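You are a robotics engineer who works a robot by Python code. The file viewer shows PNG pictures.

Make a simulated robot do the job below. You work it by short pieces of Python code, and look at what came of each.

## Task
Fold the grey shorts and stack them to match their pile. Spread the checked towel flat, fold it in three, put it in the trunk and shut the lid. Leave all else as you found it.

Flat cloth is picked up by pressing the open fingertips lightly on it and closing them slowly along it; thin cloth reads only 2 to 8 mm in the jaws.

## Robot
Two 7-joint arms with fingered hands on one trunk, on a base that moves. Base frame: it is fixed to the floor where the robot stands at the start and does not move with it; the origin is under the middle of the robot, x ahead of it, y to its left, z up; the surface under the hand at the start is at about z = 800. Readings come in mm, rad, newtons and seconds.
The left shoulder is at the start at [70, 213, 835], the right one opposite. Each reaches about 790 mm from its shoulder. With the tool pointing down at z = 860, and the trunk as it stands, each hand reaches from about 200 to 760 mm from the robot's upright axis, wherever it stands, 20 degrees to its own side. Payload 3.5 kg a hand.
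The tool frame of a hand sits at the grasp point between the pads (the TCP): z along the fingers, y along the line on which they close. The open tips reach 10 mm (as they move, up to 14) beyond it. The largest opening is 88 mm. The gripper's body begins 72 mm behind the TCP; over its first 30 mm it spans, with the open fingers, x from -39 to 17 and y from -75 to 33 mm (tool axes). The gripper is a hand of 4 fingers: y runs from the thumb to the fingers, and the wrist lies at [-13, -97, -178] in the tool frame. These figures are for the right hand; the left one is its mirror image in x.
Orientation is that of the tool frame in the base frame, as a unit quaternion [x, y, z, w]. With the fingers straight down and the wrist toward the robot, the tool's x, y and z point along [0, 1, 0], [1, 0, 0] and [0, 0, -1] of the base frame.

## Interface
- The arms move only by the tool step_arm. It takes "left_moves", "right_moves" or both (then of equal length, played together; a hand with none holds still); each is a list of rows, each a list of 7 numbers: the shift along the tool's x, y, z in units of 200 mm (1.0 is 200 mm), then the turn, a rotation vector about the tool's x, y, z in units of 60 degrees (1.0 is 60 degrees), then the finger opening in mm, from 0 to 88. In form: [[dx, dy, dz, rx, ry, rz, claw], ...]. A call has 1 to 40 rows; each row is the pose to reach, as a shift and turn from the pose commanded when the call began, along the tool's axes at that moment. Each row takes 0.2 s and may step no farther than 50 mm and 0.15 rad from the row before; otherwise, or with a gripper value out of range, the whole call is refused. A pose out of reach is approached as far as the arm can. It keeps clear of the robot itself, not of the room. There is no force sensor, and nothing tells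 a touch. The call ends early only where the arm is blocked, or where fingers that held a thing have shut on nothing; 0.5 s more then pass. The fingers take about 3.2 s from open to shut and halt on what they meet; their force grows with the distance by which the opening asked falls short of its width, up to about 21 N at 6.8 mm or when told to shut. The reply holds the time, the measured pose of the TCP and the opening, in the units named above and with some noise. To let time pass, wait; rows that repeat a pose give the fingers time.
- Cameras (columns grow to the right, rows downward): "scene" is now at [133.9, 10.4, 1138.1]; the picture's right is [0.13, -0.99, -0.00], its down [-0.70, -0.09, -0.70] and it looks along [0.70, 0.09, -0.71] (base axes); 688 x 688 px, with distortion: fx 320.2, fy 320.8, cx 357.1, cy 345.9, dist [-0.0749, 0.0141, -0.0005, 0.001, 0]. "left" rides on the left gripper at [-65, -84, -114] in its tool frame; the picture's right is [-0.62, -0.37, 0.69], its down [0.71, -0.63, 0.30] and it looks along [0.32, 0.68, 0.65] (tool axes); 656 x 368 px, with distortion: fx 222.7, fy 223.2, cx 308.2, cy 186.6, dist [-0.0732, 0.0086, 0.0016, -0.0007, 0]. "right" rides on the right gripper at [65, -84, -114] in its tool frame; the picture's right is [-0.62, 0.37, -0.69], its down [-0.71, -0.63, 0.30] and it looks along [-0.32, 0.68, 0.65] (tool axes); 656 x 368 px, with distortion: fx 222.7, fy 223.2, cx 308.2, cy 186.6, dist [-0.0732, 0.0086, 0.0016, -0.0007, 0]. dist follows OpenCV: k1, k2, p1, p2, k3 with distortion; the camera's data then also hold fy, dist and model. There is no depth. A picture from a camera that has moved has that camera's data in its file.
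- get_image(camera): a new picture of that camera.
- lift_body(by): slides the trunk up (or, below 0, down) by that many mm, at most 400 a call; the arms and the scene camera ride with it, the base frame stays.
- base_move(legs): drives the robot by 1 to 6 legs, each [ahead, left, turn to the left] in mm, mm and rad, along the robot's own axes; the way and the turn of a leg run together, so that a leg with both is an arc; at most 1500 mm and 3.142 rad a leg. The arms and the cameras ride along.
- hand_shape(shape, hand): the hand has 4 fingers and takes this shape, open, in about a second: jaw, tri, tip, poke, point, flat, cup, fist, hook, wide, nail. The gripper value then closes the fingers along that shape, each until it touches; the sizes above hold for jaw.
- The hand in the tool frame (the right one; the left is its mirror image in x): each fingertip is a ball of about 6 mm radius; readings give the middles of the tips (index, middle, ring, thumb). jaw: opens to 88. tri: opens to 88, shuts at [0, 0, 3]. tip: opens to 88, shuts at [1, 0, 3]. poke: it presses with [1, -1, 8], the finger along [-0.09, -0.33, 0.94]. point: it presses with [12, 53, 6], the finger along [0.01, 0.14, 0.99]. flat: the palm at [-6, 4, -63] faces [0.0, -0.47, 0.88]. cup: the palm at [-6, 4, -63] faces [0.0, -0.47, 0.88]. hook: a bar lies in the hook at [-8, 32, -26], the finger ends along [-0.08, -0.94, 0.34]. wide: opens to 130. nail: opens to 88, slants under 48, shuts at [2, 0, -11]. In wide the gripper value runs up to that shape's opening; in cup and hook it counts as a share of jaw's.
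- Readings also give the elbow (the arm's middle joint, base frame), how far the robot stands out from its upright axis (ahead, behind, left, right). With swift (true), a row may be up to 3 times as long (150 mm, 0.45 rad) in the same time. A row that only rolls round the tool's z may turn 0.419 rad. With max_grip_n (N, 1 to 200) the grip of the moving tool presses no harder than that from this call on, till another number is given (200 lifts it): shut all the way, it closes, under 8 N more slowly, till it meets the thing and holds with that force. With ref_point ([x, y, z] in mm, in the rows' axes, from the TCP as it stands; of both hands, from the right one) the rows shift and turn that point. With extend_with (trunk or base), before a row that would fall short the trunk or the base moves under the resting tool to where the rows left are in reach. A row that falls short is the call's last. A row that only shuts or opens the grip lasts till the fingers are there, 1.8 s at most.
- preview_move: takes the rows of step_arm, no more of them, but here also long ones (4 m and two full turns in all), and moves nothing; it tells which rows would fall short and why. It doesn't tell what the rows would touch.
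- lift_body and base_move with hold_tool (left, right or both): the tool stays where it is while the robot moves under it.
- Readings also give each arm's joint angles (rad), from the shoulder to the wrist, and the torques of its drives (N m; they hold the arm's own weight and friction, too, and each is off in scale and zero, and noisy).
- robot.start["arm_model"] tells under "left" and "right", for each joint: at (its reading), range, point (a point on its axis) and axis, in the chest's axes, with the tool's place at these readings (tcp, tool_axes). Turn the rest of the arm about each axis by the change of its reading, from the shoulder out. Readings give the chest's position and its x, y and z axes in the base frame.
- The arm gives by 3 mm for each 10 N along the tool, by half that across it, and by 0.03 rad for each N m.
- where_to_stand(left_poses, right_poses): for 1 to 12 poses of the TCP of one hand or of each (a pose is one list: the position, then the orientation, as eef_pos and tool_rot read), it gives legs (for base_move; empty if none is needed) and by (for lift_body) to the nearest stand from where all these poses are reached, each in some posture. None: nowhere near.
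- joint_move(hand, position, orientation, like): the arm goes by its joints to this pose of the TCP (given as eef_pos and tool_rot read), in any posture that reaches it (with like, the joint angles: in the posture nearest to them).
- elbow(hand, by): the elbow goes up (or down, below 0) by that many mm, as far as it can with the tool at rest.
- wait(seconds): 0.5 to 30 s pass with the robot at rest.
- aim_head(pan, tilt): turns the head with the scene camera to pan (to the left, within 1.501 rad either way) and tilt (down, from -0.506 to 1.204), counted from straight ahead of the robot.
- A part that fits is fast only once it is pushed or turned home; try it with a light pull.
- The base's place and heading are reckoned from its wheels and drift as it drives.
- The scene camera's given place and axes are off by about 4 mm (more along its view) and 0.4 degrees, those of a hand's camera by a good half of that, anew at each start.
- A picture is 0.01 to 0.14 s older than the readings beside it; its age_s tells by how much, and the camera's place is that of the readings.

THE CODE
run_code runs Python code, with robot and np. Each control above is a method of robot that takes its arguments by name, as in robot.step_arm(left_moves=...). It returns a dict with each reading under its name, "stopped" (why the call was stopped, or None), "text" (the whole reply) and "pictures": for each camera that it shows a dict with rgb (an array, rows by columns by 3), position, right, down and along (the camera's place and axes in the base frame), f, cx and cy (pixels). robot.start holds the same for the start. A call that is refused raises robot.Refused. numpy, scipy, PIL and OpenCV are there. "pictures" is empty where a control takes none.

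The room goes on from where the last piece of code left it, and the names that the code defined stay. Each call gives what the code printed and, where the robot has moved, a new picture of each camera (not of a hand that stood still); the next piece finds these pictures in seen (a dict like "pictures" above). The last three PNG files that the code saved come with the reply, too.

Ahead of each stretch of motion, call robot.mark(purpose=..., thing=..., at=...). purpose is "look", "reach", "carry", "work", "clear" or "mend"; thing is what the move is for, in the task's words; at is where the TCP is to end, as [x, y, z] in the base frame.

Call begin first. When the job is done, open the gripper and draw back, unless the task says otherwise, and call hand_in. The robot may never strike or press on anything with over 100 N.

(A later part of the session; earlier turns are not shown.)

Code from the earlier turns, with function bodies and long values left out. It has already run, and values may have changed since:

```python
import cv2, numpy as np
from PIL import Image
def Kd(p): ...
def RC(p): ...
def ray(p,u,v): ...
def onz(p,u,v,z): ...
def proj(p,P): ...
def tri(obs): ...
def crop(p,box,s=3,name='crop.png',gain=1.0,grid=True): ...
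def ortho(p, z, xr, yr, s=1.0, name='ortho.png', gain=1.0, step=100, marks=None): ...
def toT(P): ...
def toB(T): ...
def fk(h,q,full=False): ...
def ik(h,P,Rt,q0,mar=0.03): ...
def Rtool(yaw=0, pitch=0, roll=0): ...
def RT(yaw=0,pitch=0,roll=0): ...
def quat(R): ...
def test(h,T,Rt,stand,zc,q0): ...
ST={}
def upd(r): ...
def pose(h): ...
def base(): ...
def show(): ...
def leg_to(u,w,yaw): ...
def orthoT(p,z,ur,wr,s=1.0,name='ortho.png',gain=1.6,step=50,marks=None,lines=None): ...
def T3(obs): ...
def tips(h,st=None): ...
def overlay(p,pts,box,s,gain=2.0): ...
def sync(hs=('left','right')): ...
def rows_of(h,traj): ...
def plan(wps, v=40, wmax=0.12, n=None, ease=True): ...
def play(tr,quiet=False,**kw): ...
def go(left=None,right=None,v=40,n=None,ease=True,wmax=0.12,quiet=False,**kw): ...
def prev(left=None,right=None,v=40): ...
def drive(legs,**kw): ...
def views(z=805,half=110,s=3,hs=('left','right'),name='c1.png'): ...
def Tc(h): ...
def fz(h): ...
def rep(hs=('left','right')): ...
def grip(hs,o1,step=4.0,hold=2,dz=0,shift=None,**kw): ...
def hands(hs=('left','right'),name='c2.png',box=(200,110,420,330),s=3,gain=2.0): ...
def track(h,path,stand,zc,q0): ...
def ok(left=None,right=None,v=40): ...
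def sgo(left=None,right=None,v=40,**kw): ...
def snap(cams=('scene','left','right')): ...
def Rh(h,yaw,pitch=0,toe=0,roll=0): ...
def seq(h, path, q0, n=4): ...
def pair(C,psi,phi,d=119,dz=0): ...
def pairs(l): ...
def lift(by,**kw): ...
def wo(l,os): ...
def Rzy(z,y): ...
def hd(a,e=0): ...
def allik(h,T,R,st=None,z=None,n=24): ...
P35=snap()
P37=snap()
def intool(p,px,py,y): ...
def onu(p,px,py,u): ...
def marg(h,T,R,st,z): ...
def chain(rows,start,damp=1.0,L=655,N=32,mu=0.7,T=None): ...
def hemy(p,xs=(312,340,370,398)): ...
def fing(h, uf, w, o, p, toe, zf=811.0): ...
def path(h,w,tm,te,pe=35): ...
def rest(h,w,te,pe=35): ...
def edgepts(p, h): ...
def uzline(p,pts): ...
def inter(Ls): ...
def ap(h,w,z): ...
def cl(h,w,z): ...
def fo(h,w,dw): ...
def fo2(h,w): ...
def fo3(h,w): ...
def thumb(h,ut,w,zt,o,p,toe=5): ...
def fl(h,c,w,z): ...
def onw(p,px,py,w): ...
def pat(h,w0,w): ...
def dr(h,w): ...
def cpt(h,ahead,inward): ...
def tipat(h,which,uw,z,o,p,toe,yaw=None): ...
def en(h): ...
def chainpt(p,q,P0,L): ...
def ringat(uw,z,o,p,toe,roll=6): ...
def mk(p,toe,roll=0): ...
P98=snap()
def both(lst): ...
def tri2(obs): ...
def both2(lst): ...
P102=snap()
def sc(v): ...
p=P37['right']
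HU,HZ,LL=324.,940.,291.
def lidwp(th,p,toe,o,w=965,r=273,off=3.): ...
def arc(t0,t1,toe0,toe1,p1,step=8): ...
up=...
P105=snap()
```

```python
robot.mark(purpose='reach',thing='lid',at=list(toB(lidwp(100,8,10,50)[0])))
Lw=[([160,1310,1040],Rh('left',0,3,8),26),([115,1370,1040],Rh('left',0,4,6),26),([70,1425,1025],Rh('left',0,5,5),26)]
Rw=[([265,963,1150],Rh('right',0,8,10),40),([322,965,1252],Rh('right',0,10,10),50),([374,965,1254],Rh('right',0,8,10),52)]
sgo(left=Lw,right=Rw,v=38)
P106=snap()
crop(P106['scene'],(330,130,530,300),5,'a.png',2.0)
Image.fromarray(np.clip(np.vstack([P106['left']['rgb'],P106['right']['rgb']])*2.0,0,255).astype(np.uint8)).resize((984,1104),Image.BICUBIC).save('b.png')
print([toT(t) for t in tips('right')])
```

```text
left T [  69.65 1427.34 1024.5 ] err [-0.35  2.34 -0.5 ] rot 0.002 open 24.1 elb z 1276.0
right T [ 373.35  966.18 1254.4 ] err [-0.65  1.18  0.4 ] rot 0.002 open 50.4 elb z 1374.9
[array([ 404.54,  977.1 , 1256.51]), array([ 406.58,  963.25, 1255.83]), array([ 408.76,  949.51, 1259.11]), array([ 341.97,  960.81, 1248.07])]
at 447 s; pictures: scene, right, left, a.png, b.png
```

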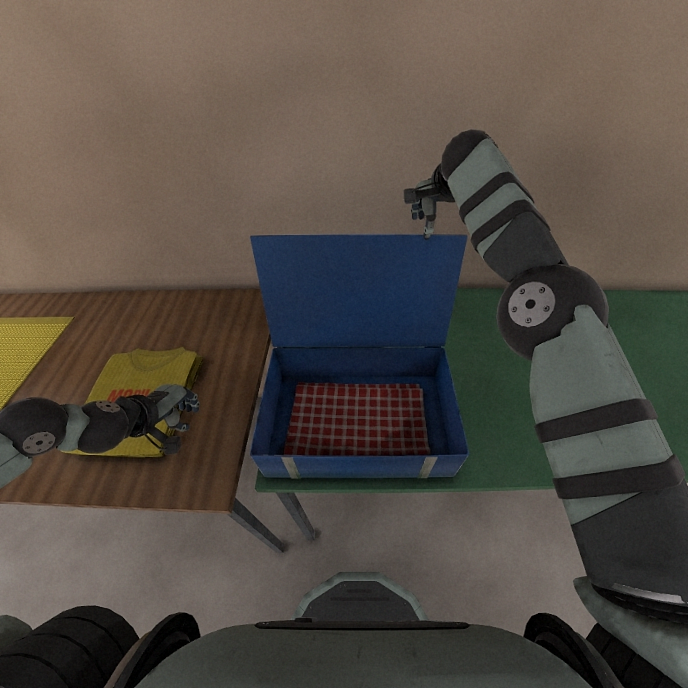

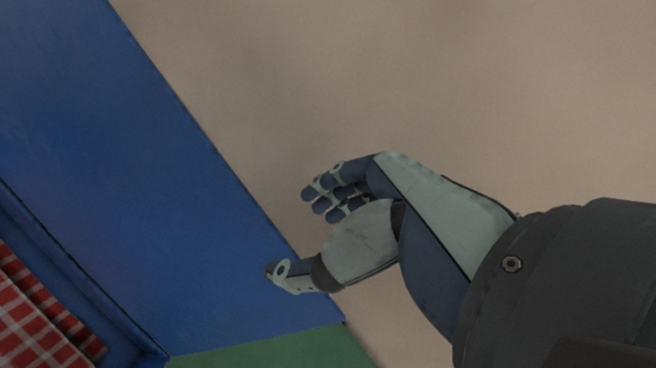

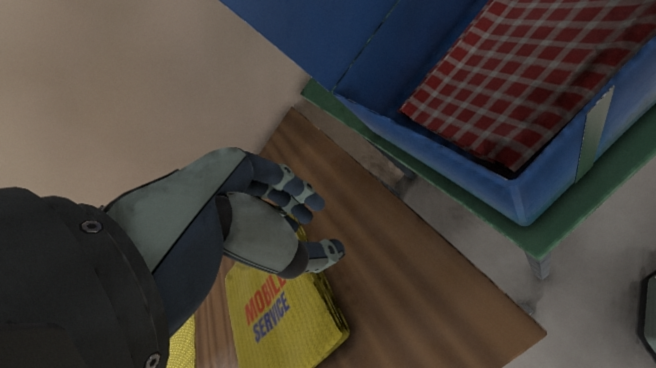

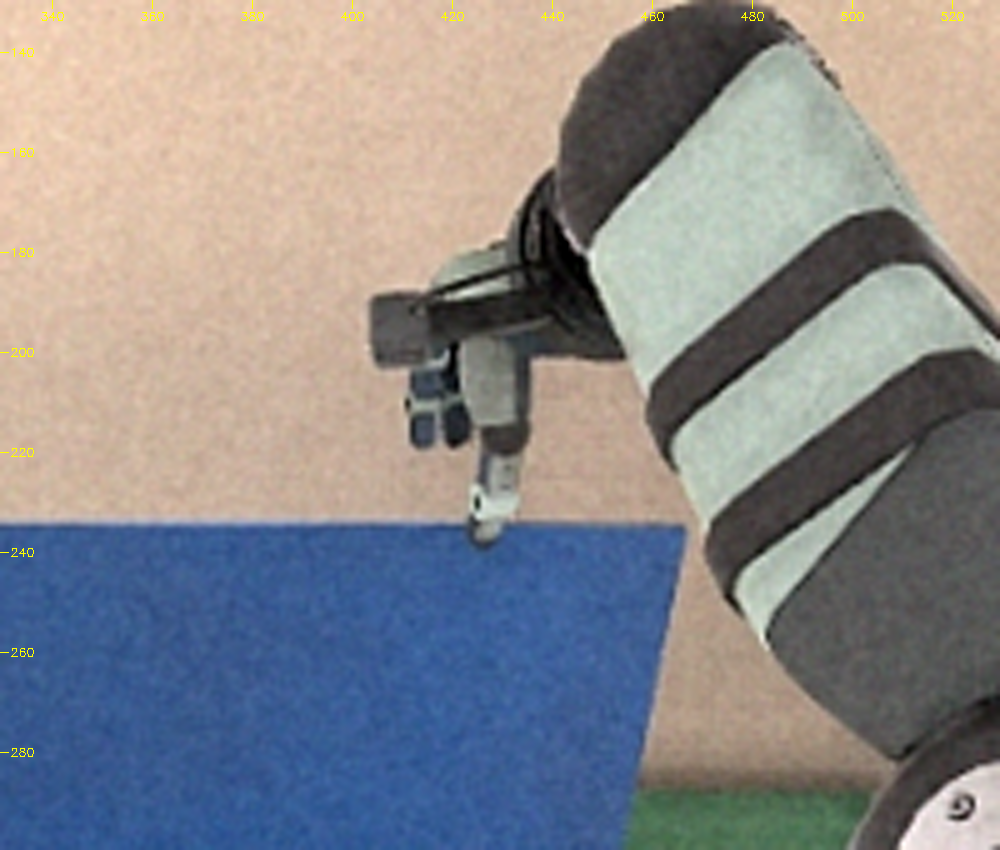

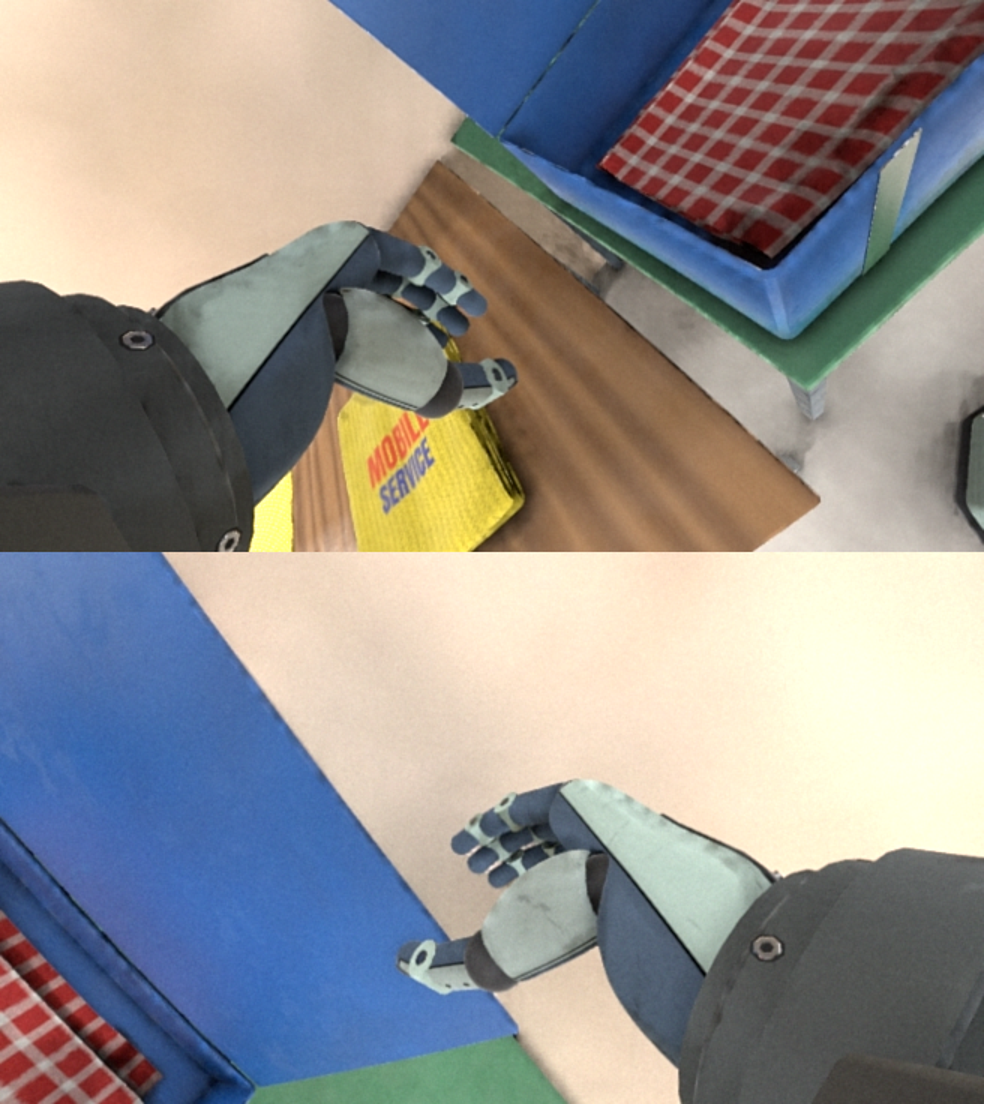

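```python
print('TR',tri2([(P106['right'],344,322),(P105['right'],593,161),(P102['right'],564,147.5)]))
print('TL',tri2([(P105['left'],4,104),(P102['left'],70,105),(P106['scene'],250,236)]))
for px,py in [(110,0),(200,125),(300,260),(344,322)]:
    print([onu(P106['right'],px,py,u).round(0) for u in (372,378,384)])
print('hinge R',tri2([(P106['right'],169,356),(P106['scene'],443.5,346)]),'hinge L',tri2([(P106['left'],333,92),(P106['scene'],272,346.5)]))
print(onw(P106['right'],169,356,865),onw(P106['left'],333,92,1315),onw(P106['left'],514,180,1312))
```

```text
TR (array([ 380.2,  863.4, 1226.4]), [0.1, 0.2, 0.1])
TL (array([ 370.6, 1314.7, 1228.6]), [1.6, 1.6, 2.6])
[array([ 372., 1151., 1242.]), array([ 378., 1159., 1236.]), array([ 384., 1167., 1230.])]
[array([ 372., 1058., 1242.]), array([ 378., 1060., 1235.]), array([ 384., 1063., 1229.])]
[array([ 372.,  942., 1240.]), array([ 378.,  938., 1233.]), array([ 384.,  934., 1227.])]
[array([ 372.,  874., 1236.]), array([ 378.,  866., 1229.]), array([ 384.,  858., 1222.])]
hinge R (array([329.3, 862.7, 924.1]), [3.7, 3.7]) hinge L (array([ 316.8, 1319.3,  941. ]), [2.8, 2.8])
[329.97 865.   919.3 ] [ 361.5  1315.    918.98] [  43.32 1312.    913.72]
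at 447 s; pictures: none, as the robot has not moved
```

```python
HU,HZ=324.,938.
def lw(th,o=18,r=277,dp=0,toe1=22,p1=62):
    f=(100.5-th)/96.5
    return lidwp(th,8+(p1-8)*f+dp,10+(toe1-10)*f,o,r=r)
sgo(right=[lw(100.5,42,300),lw(100.5,28),lw(100.3,19)],v=14)
robot.mark(purpose='work',thing='lid',at=list(toB(lw(4)[0])))
sgo(right=[lw(t) for t in (96,91,86,80)],v=14)
rep(['right']);print([toT(t) for t in tips('right')],ST['right_fingertips'])
P107=snap()
crop(P107['scene'],(230,150,530,490),3,'a.png',2.0)
crop(P107['right'],(200,120,420,330),4.6,'b.png',2.0)
```

```text
right T [ 375.8  966.5 1210.3] err [-0.68  1.5   0.3 ] rot 0.002 open 18.5 elb z 1374.0
right T [ 278.45  965.94 1211.9 ] err [-0.4   0.94  0.59] rot 0.005 open 18.5 elb z 1413.0
right cmd z 1211.3 z 1211.9 dz 0.6 tq [13.13 -2.38  6.26 -2.29 -1.07  0.56 -0.03] open 18.5 tipz [ 4.   3.4 -0.8  3. ]
[array([ 292.02,  974.15, 1212.9 ]), array([ 295.32,  959.93, 1213.63]), array([ 297.56,  946.81, 1217.88]), array([ 264.92,  962.65, 1203.85])] [[5.1, 14.5, 4.0], [-9.5, 14.9, 3.4], [-22.8, 15.7, -0.8], [-0.3, -15.8, 3.0]]
at 452 s; pictures: scene, right, a.png, b.png
```

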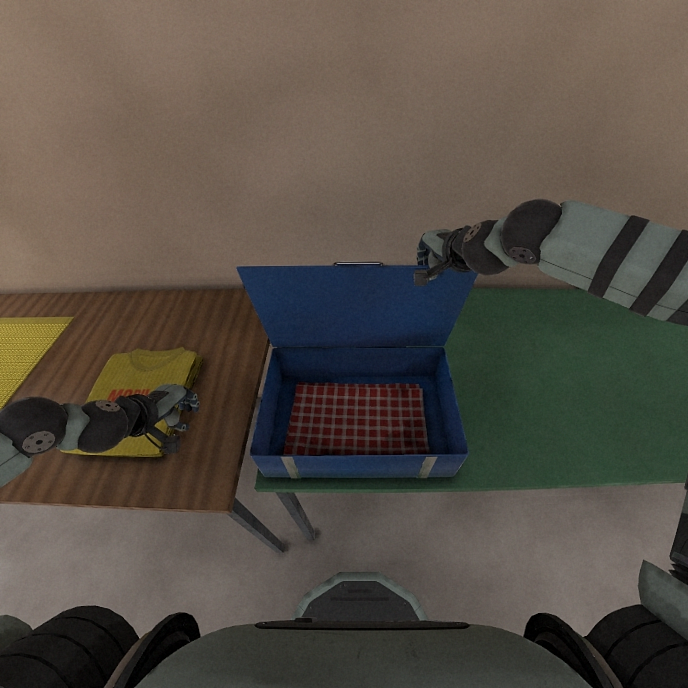

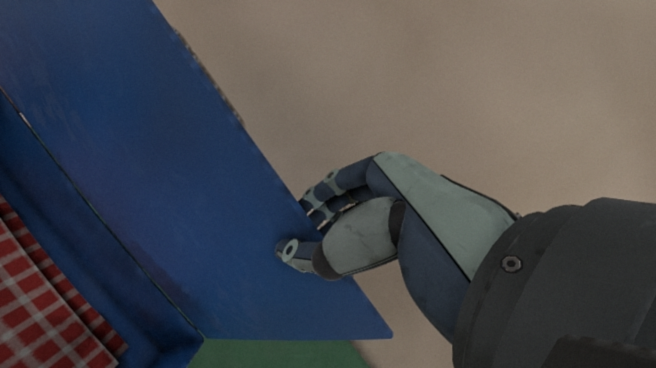

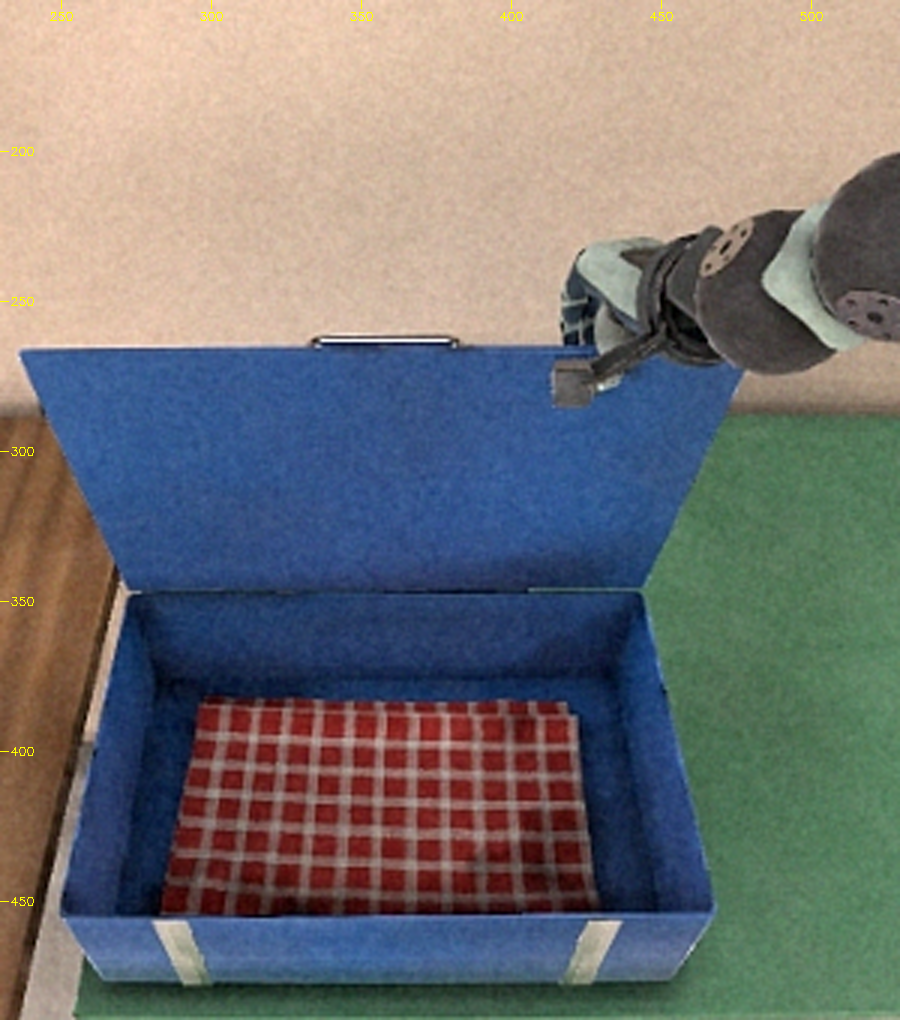

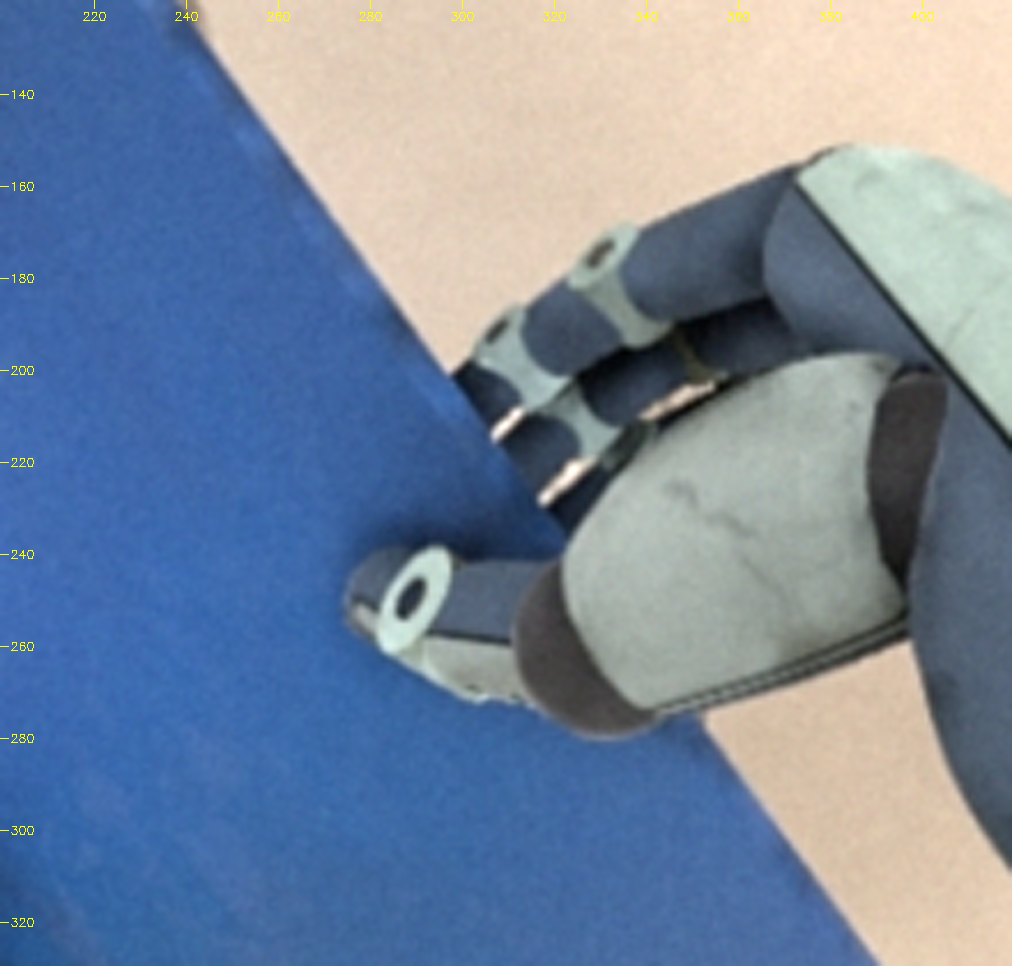

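```python
sgo(right=[lw(t) for t in np.linspace(72,10,9)],v=24)
rep(['right']);print([toT(t) for t in tips('right')],ST['right_fingertips'])
P108=snap()
crop(P108['scene'],(230,300,530,520),3.4,'a.png',2.0)
Image.fromarray(np.clip(np.vstack([P108['left']['rgb'],P108['right']['rgb']])*2.0,0,255).astype(np.uint8)).resize((984,1104),Image.BICUBIC).save('b.png')
show()
```

```text
right T [ 51.06 964.65 988.8 ] err [-0.67 -0.35 -0.25] rot 0.004 open 17.1 elb z 1103.0
right cmd z 989.1 z 988.8 dz -0.3 tq [ 6.29  3.39  4.22  5.75 -1.26 -0.82  0.02] open 17.1 tipz [ 4.   3.4 -0.8  3.1]
[array([ 59.45, 973.4 , 999.06]), array([ 64.45, 959.68, 999.75]), array([  66.31,  946.14, 1002.66]), array([ 46.57, 962.44, 974.73])] [[5.1, 14.5, 4.0], [-9.5, 14.9, 3.4], [-22.8, 15.7, -0.8], [-0.4, -14.6, 3.1]]
t 455.9 base T [-370.13 1090.03] yaw -0.1 chest z 1274.6
  left [  69.5  1427.17 1024.8 ] open 24.1 elbow [-261.12 1599.34 1277.2 ] q [ 2.04  1.53  0.99  2.23  0.81  0.44 -1.13]
  right [ 51.06 964.65 988.8 ] open 17.1 elbow [-201.38  660.28 1103.  ] q [ 0.58  0.93  1.26  2.13 -1.32  0.12 -2.63]
at 456 s; pictures: scene, right, a.png, b.png
```

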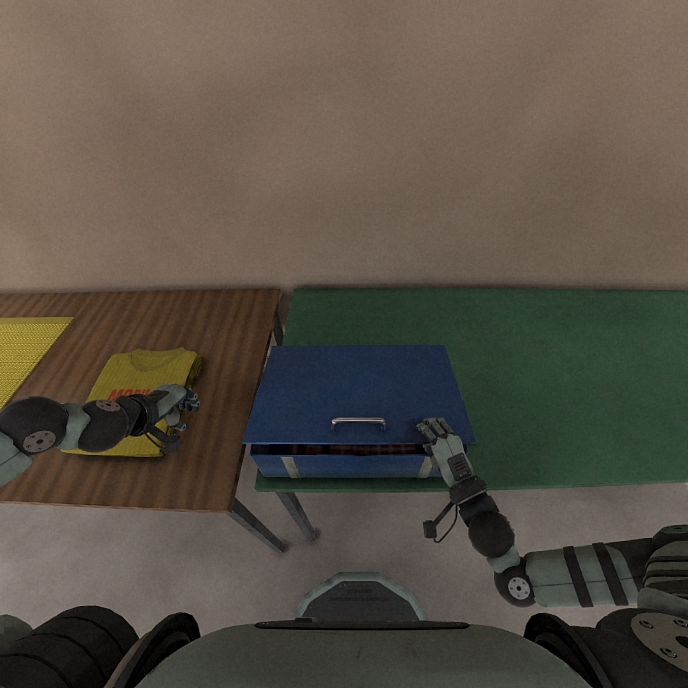

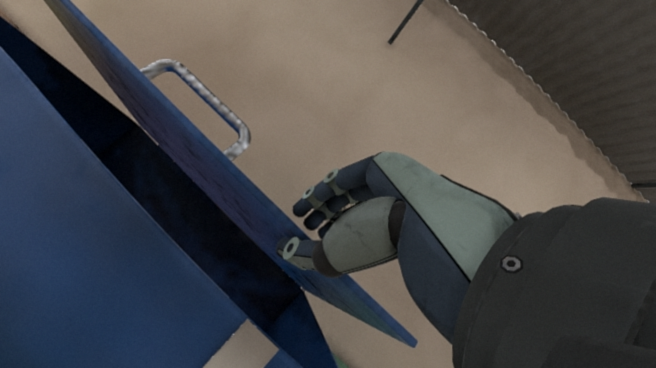

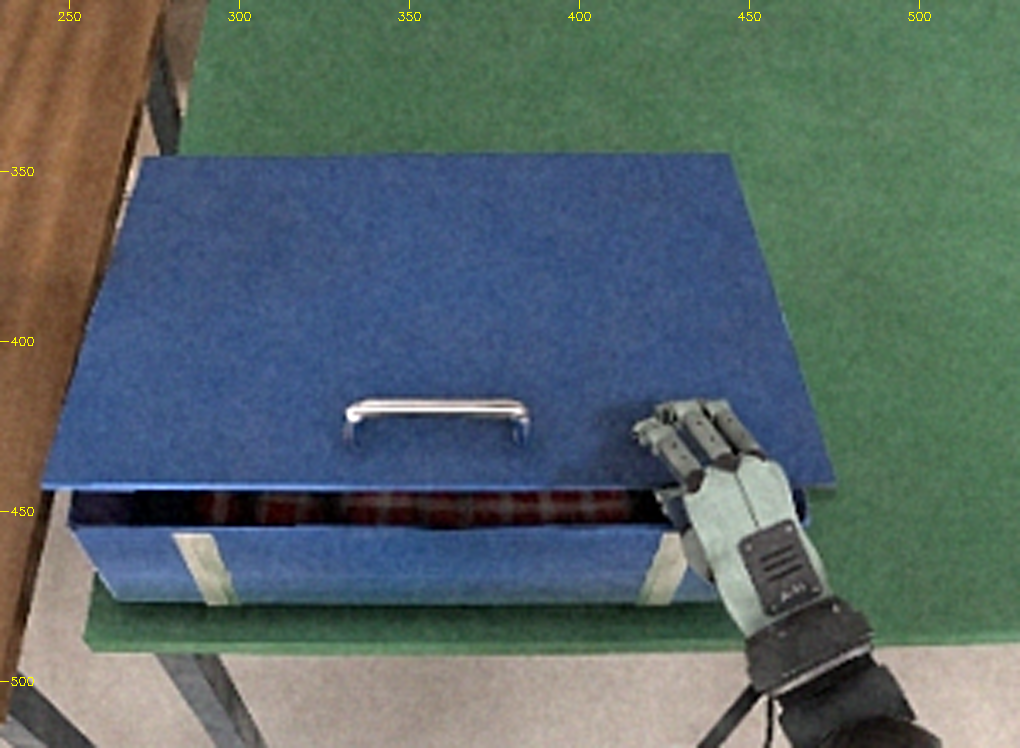

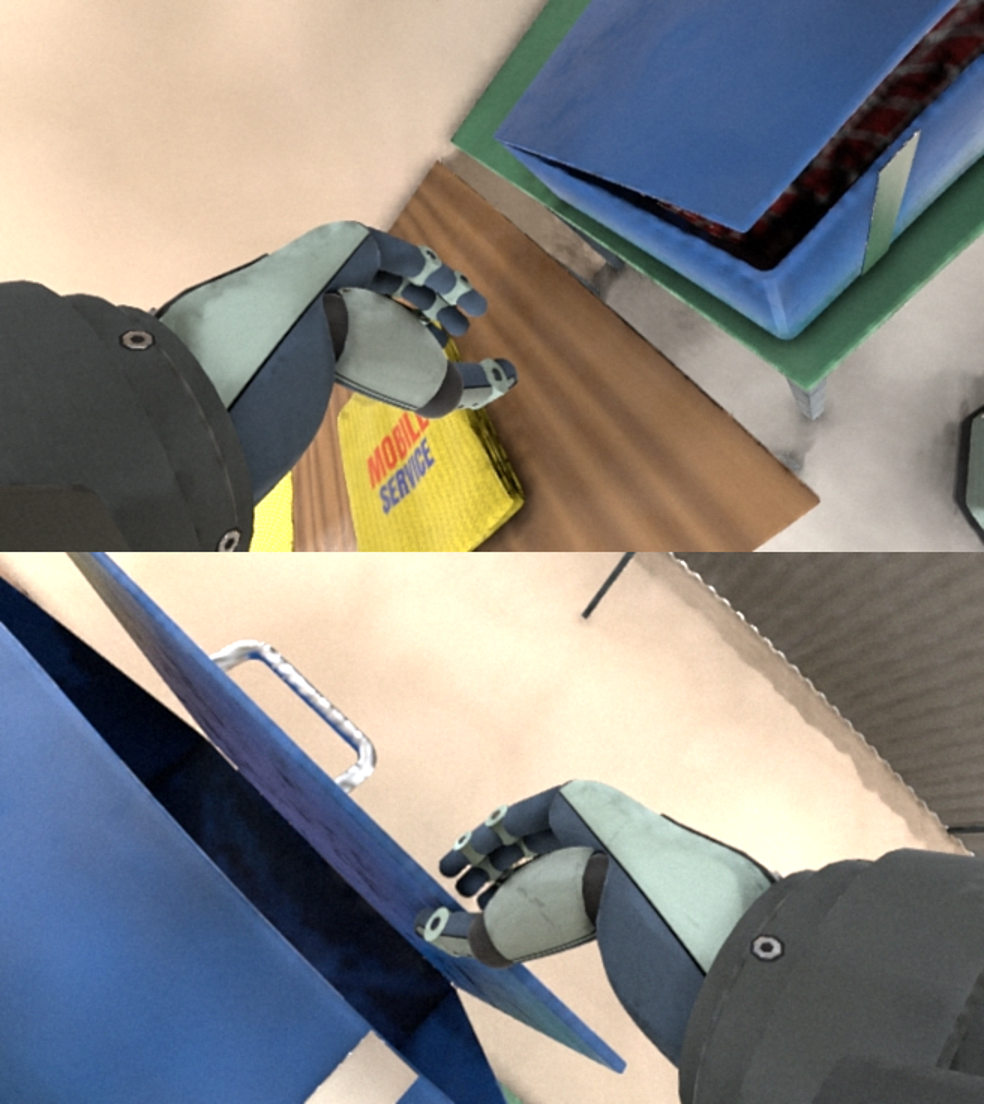

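```python
p=P108['right']
for px,py in [(0,47),(120,183),(246,319)]:
    print('rim',[onu(p,px,py,u).round(0) for u in (28,32,36)])
for px,py in [(140,82),(230,166),(414,346)]:
    print('lid edge',[onu(p,px,py,u).round(0) for u in (28,32,36)])
print(toT(p['position']))
print(tri2([(P108['right'],415,345),(P108['scene'],475,443)]))
print(tri2([(P108['left'],497,155),(P108['scene'],242,444)]),tri2([(P108['left'],514,183),(P108['scene'],250,455)]))
```

```text
rim [array([  28., 1182.,  936.]), array([  32., 1188.,  934.]), array([  36., 1194.,  933.])]
rim [array([  28., 1055.,  936.]), array([  32., 1057.,  934.]), array([  36., 1060.,  933.])]
rim [array([ 28., 952., 933.]), array([ 32., 952., 932.]), array([ 36., 951., 931.])]
lid edge [array([  28., 1099.,  983.]), array([  32., 1102.,  983.]), array([  36., 1106.,  983.])]
lid edge [array([  28., 1019.,  985.]), array([  32., 1020.,  986.]), array([  36., 1022.,  986.])]
lid edge [array([ 28., 867., 984.]), array([ 32., 864., 984.]), array([ 36., 860., 984.])]
[-102.09  973.74  976.6 ]
(array([ 26. , 864.3, 984.7]), [3.1, 3.1])
(array([  32.4, 1321.1,  977.7]), [6.2, 6.2]) (array([  31.9, 1317.9,  924.3]), [6.2, 6.2])
at 456 s; pictures: none, as the robot has not moved
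```

```python
def tw(u,z,o=18,p=60,w=962): return tipat('right','thumb',(u,w),z,o,p,22,yaw=0)
tr=[tw(41,958),tw(37,944.5),tw(29,942.5),tw(23.5,939),tw(16,934.5)]
sgo(right=tr,v=7)
robot.mark(purpose='clear',thing='lid',at=list(toB([-25,900,1000])))
P109=snap(('right','left'))
rep(['right'])
Image.fromarray(np.clip(np.vstack([P109['left']['rgb'],P109['right']['rgb']])*2.0,0,255).astype(np.uint8)).resize((984,1104),Image.BICUBIC).save('b.png')
```

```text
right T [ 21.45 963.97 948.9 ] err [ 0.11 -0.19  0.41] rot 0.005 open 18.5 elb z 1077.1
right cmd z 948.5 z 948.9 dz 0.4 tq [ 2.75  3.89  2.11  4.94 -0.96 -0.56  0.02] open 18.5 tipz [ 4.   3.4 -0.8  2. ]
at 458 s; pictures: scene, right, b.png
```

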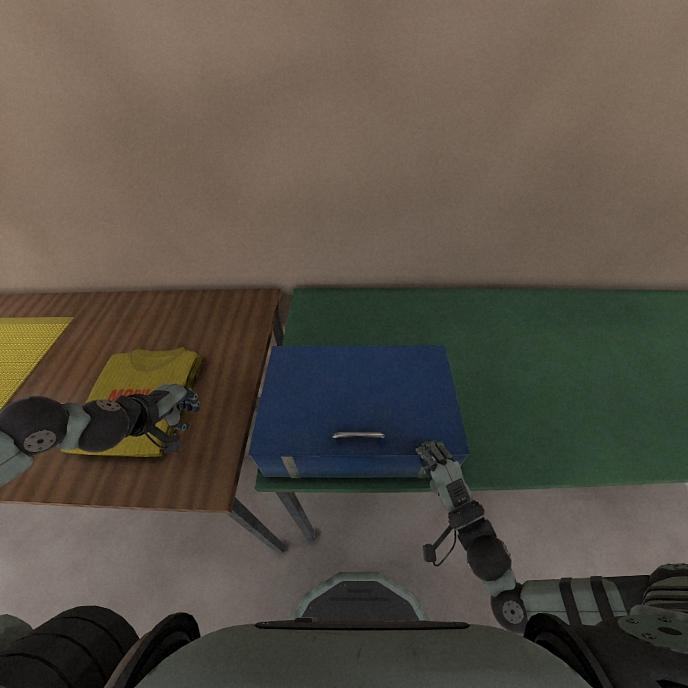

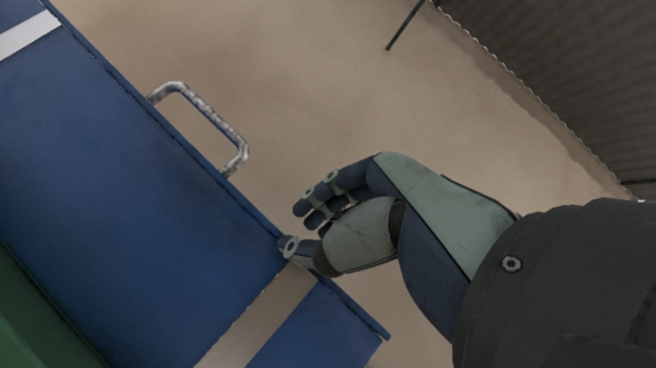

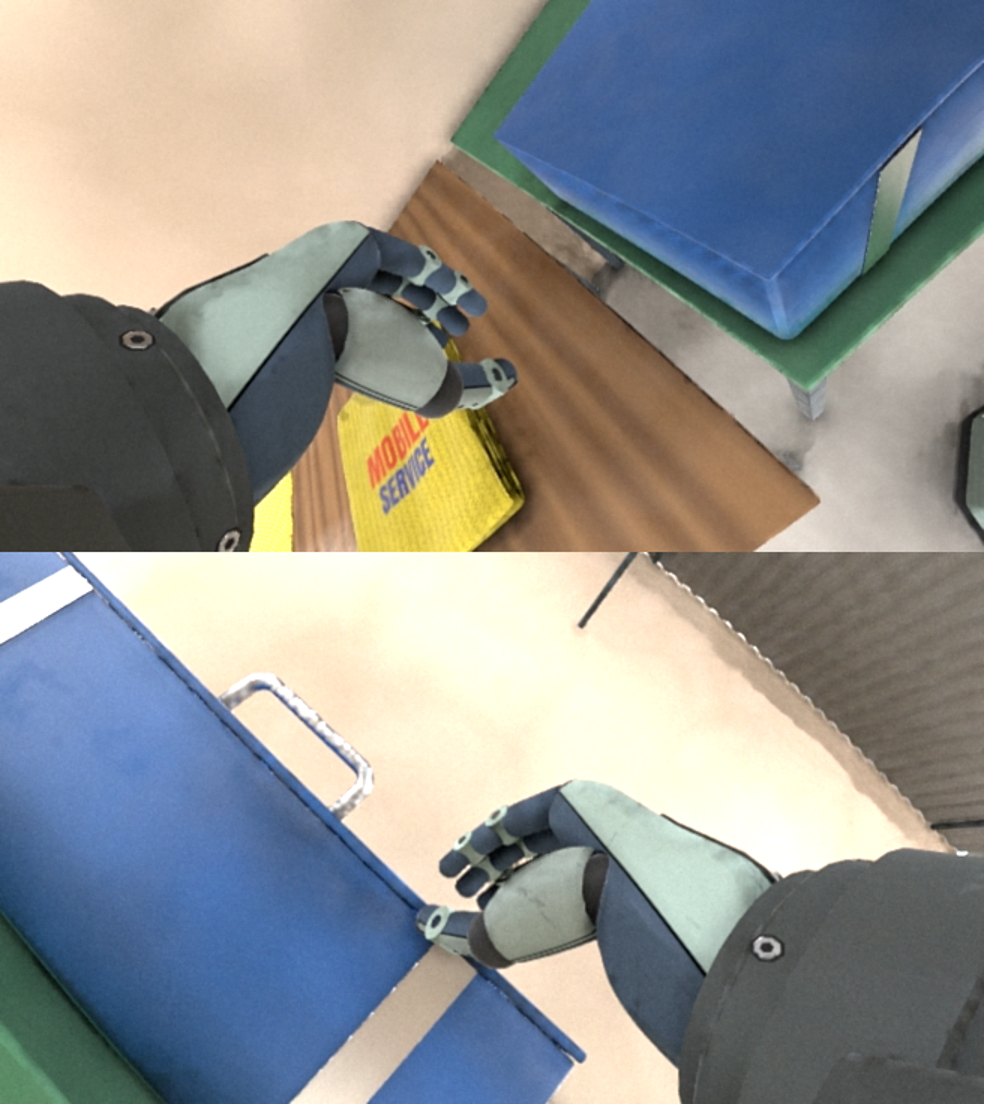

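```python
robot.mark(purpose='clear',thing='lid',at=list(toB([10,770,1040])))
Rw=[([-5,945,960],Rh('right',0,55,24),28),([-5,870,1000],Rh('right',0,38,22),50),([10,770,1040],Rh('right',0,18,12),80)]
Lw=[([62,1427,1030],Rh('left',0,6,5),32),([45,1430,1040],Rh('left',0,8,5),52),([25,1432,1050],Rh('left',0,10,5),80)]
sgo(left=Lw,right=Rw,v=35)
P110=snap()
Image.fromarray(np.clip(P110['scene']['rgb']*1.5,0,255).astype(np.uint8)).resize((1032,1032),Image.BICUBIC).save('a.png')
Image.fromarray(np.clip(np.vstack([P110['left']['rgb'],P110['right']['rgb']])*2.0,0,255).astype(np.uint8)).resize((984,1104),Image.BICUBIC).save('b.png')
crop(P98['scene'],(540,280,688,430),6,'c.png',1.8)
show()
```

```text
left T [  24.7  1434.27 1050.5 ] err [-0.3   2.27  0.5 ] rot 0.004 open 80.6 elb z 1241.1
right T [   9.73  770.78 1040.7 ] err [-0.27  0.78  0.7 ] rot 0.005 open 79.8 elb z 1347.9
t 461.8 base T [-370.13 1090.03] yaw -0.1 chest z 1275.5
  left [  24.7  1434.27 1050.5 ] open 80.6 elbow [-333.44 1597.98 1241.1 ] q [ 2.09  1.81  1.08  2.42  0.92  0.45 -1.22]
  right [   9.73  770.78 1040.7 ] open 79.8 elbow [-336.31  594.34 1347.9 ] q [ 0.57  1.93  1.96  2.48 -0.04  0.4  -1.58]
at 462 s; pictures: scene, right, left, a.png, b.png, c.png
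```

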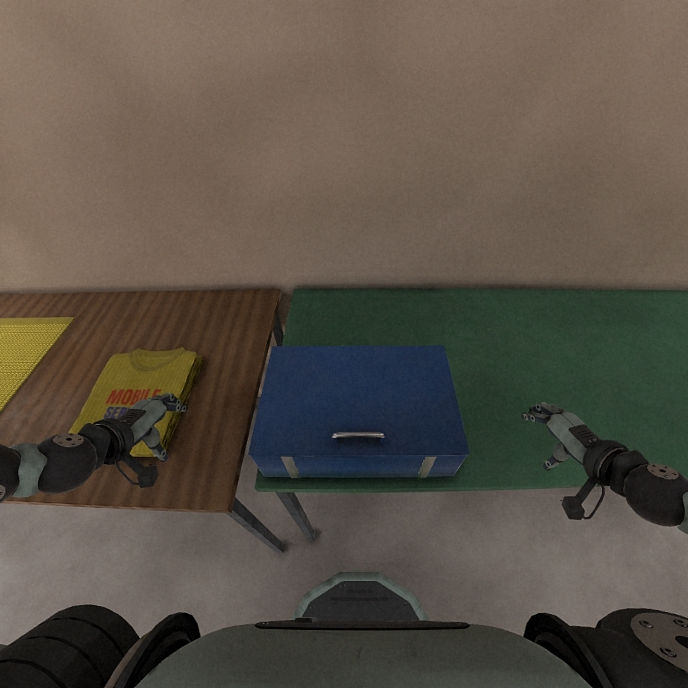

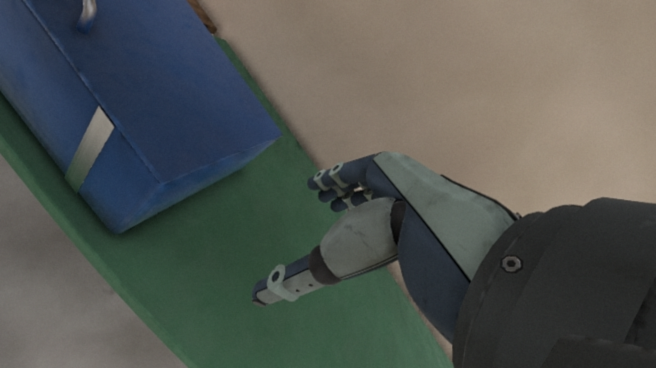

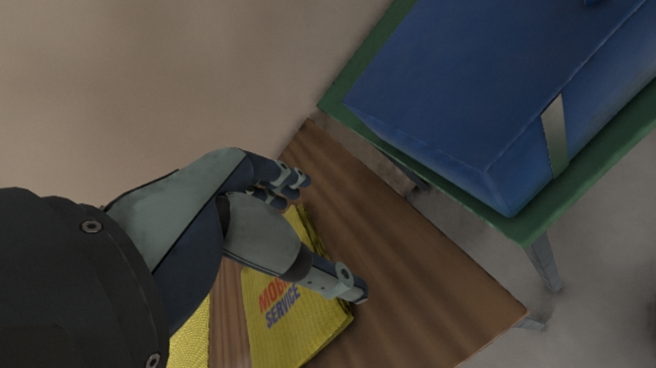

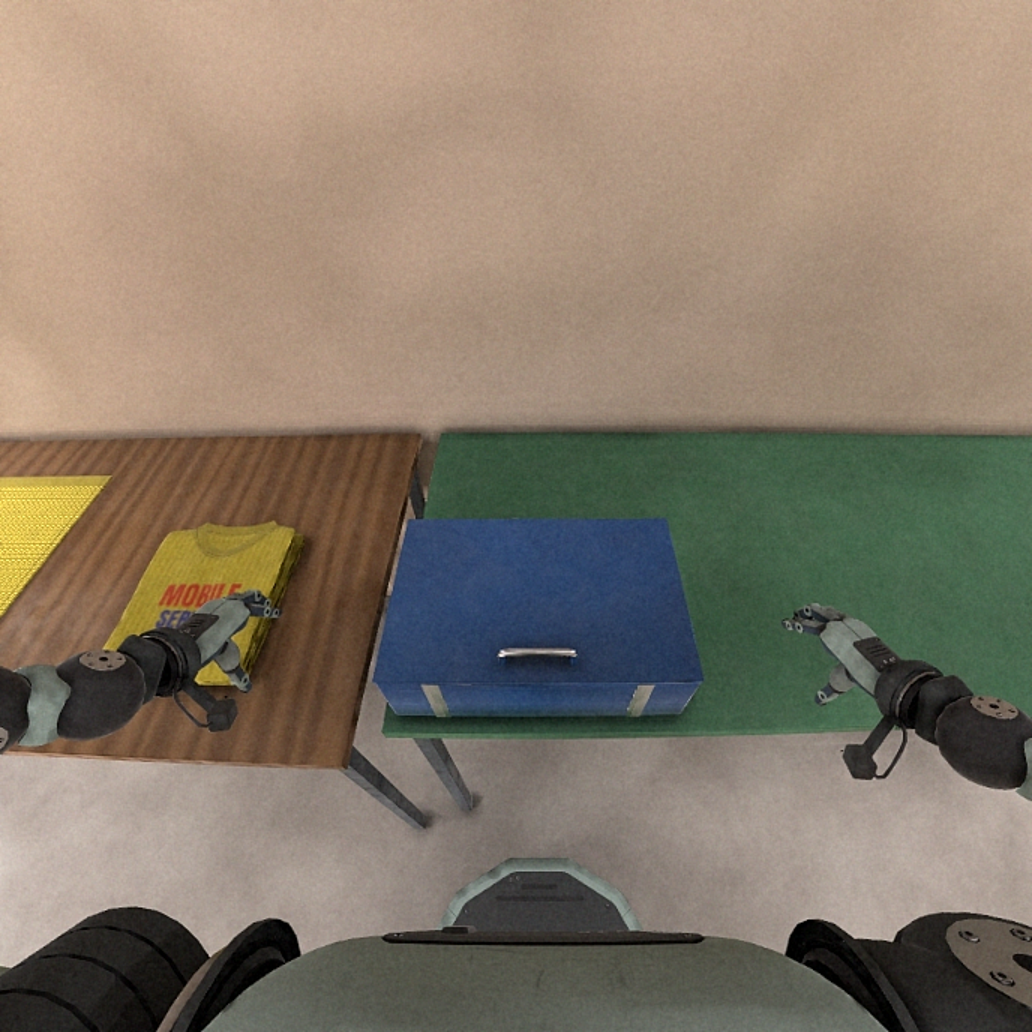

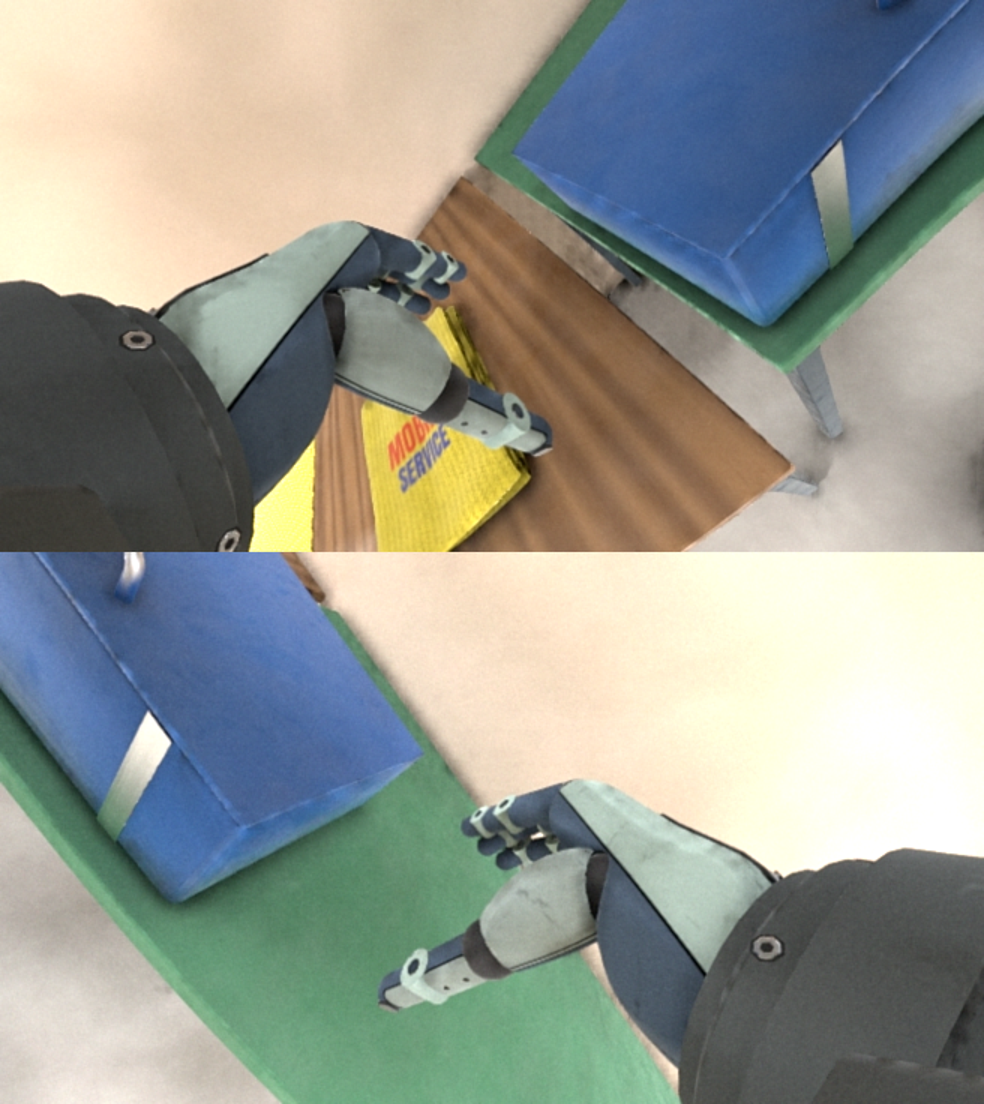

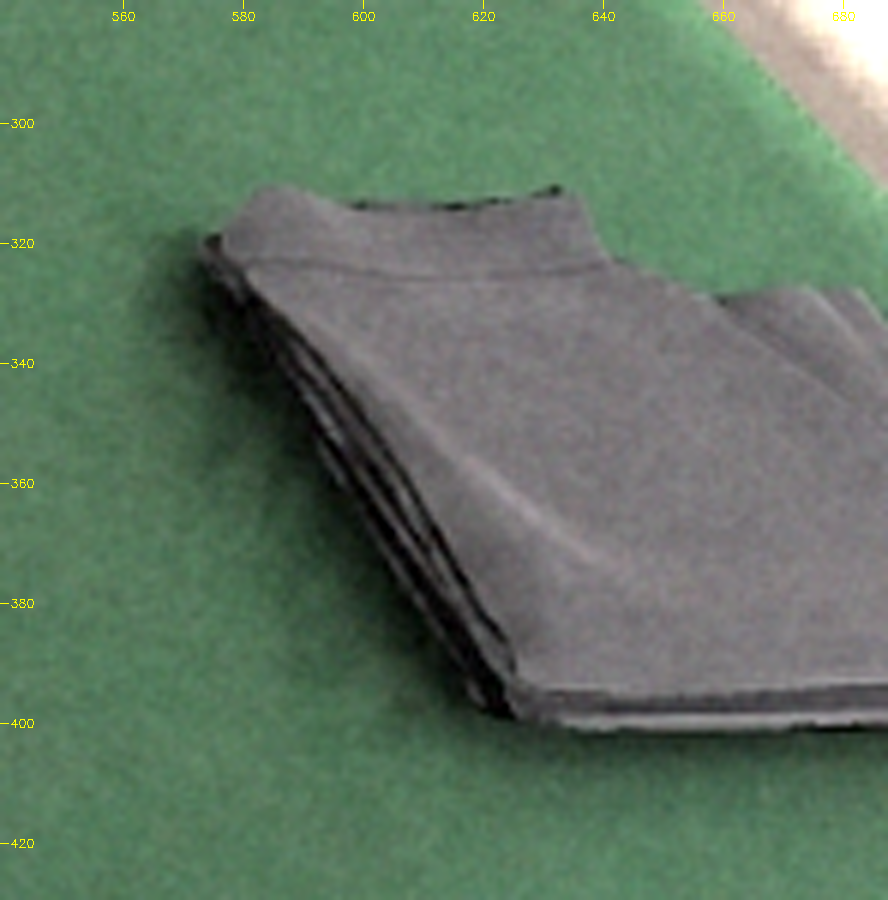

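Request:
hand_in()

```text
Handed in.
```

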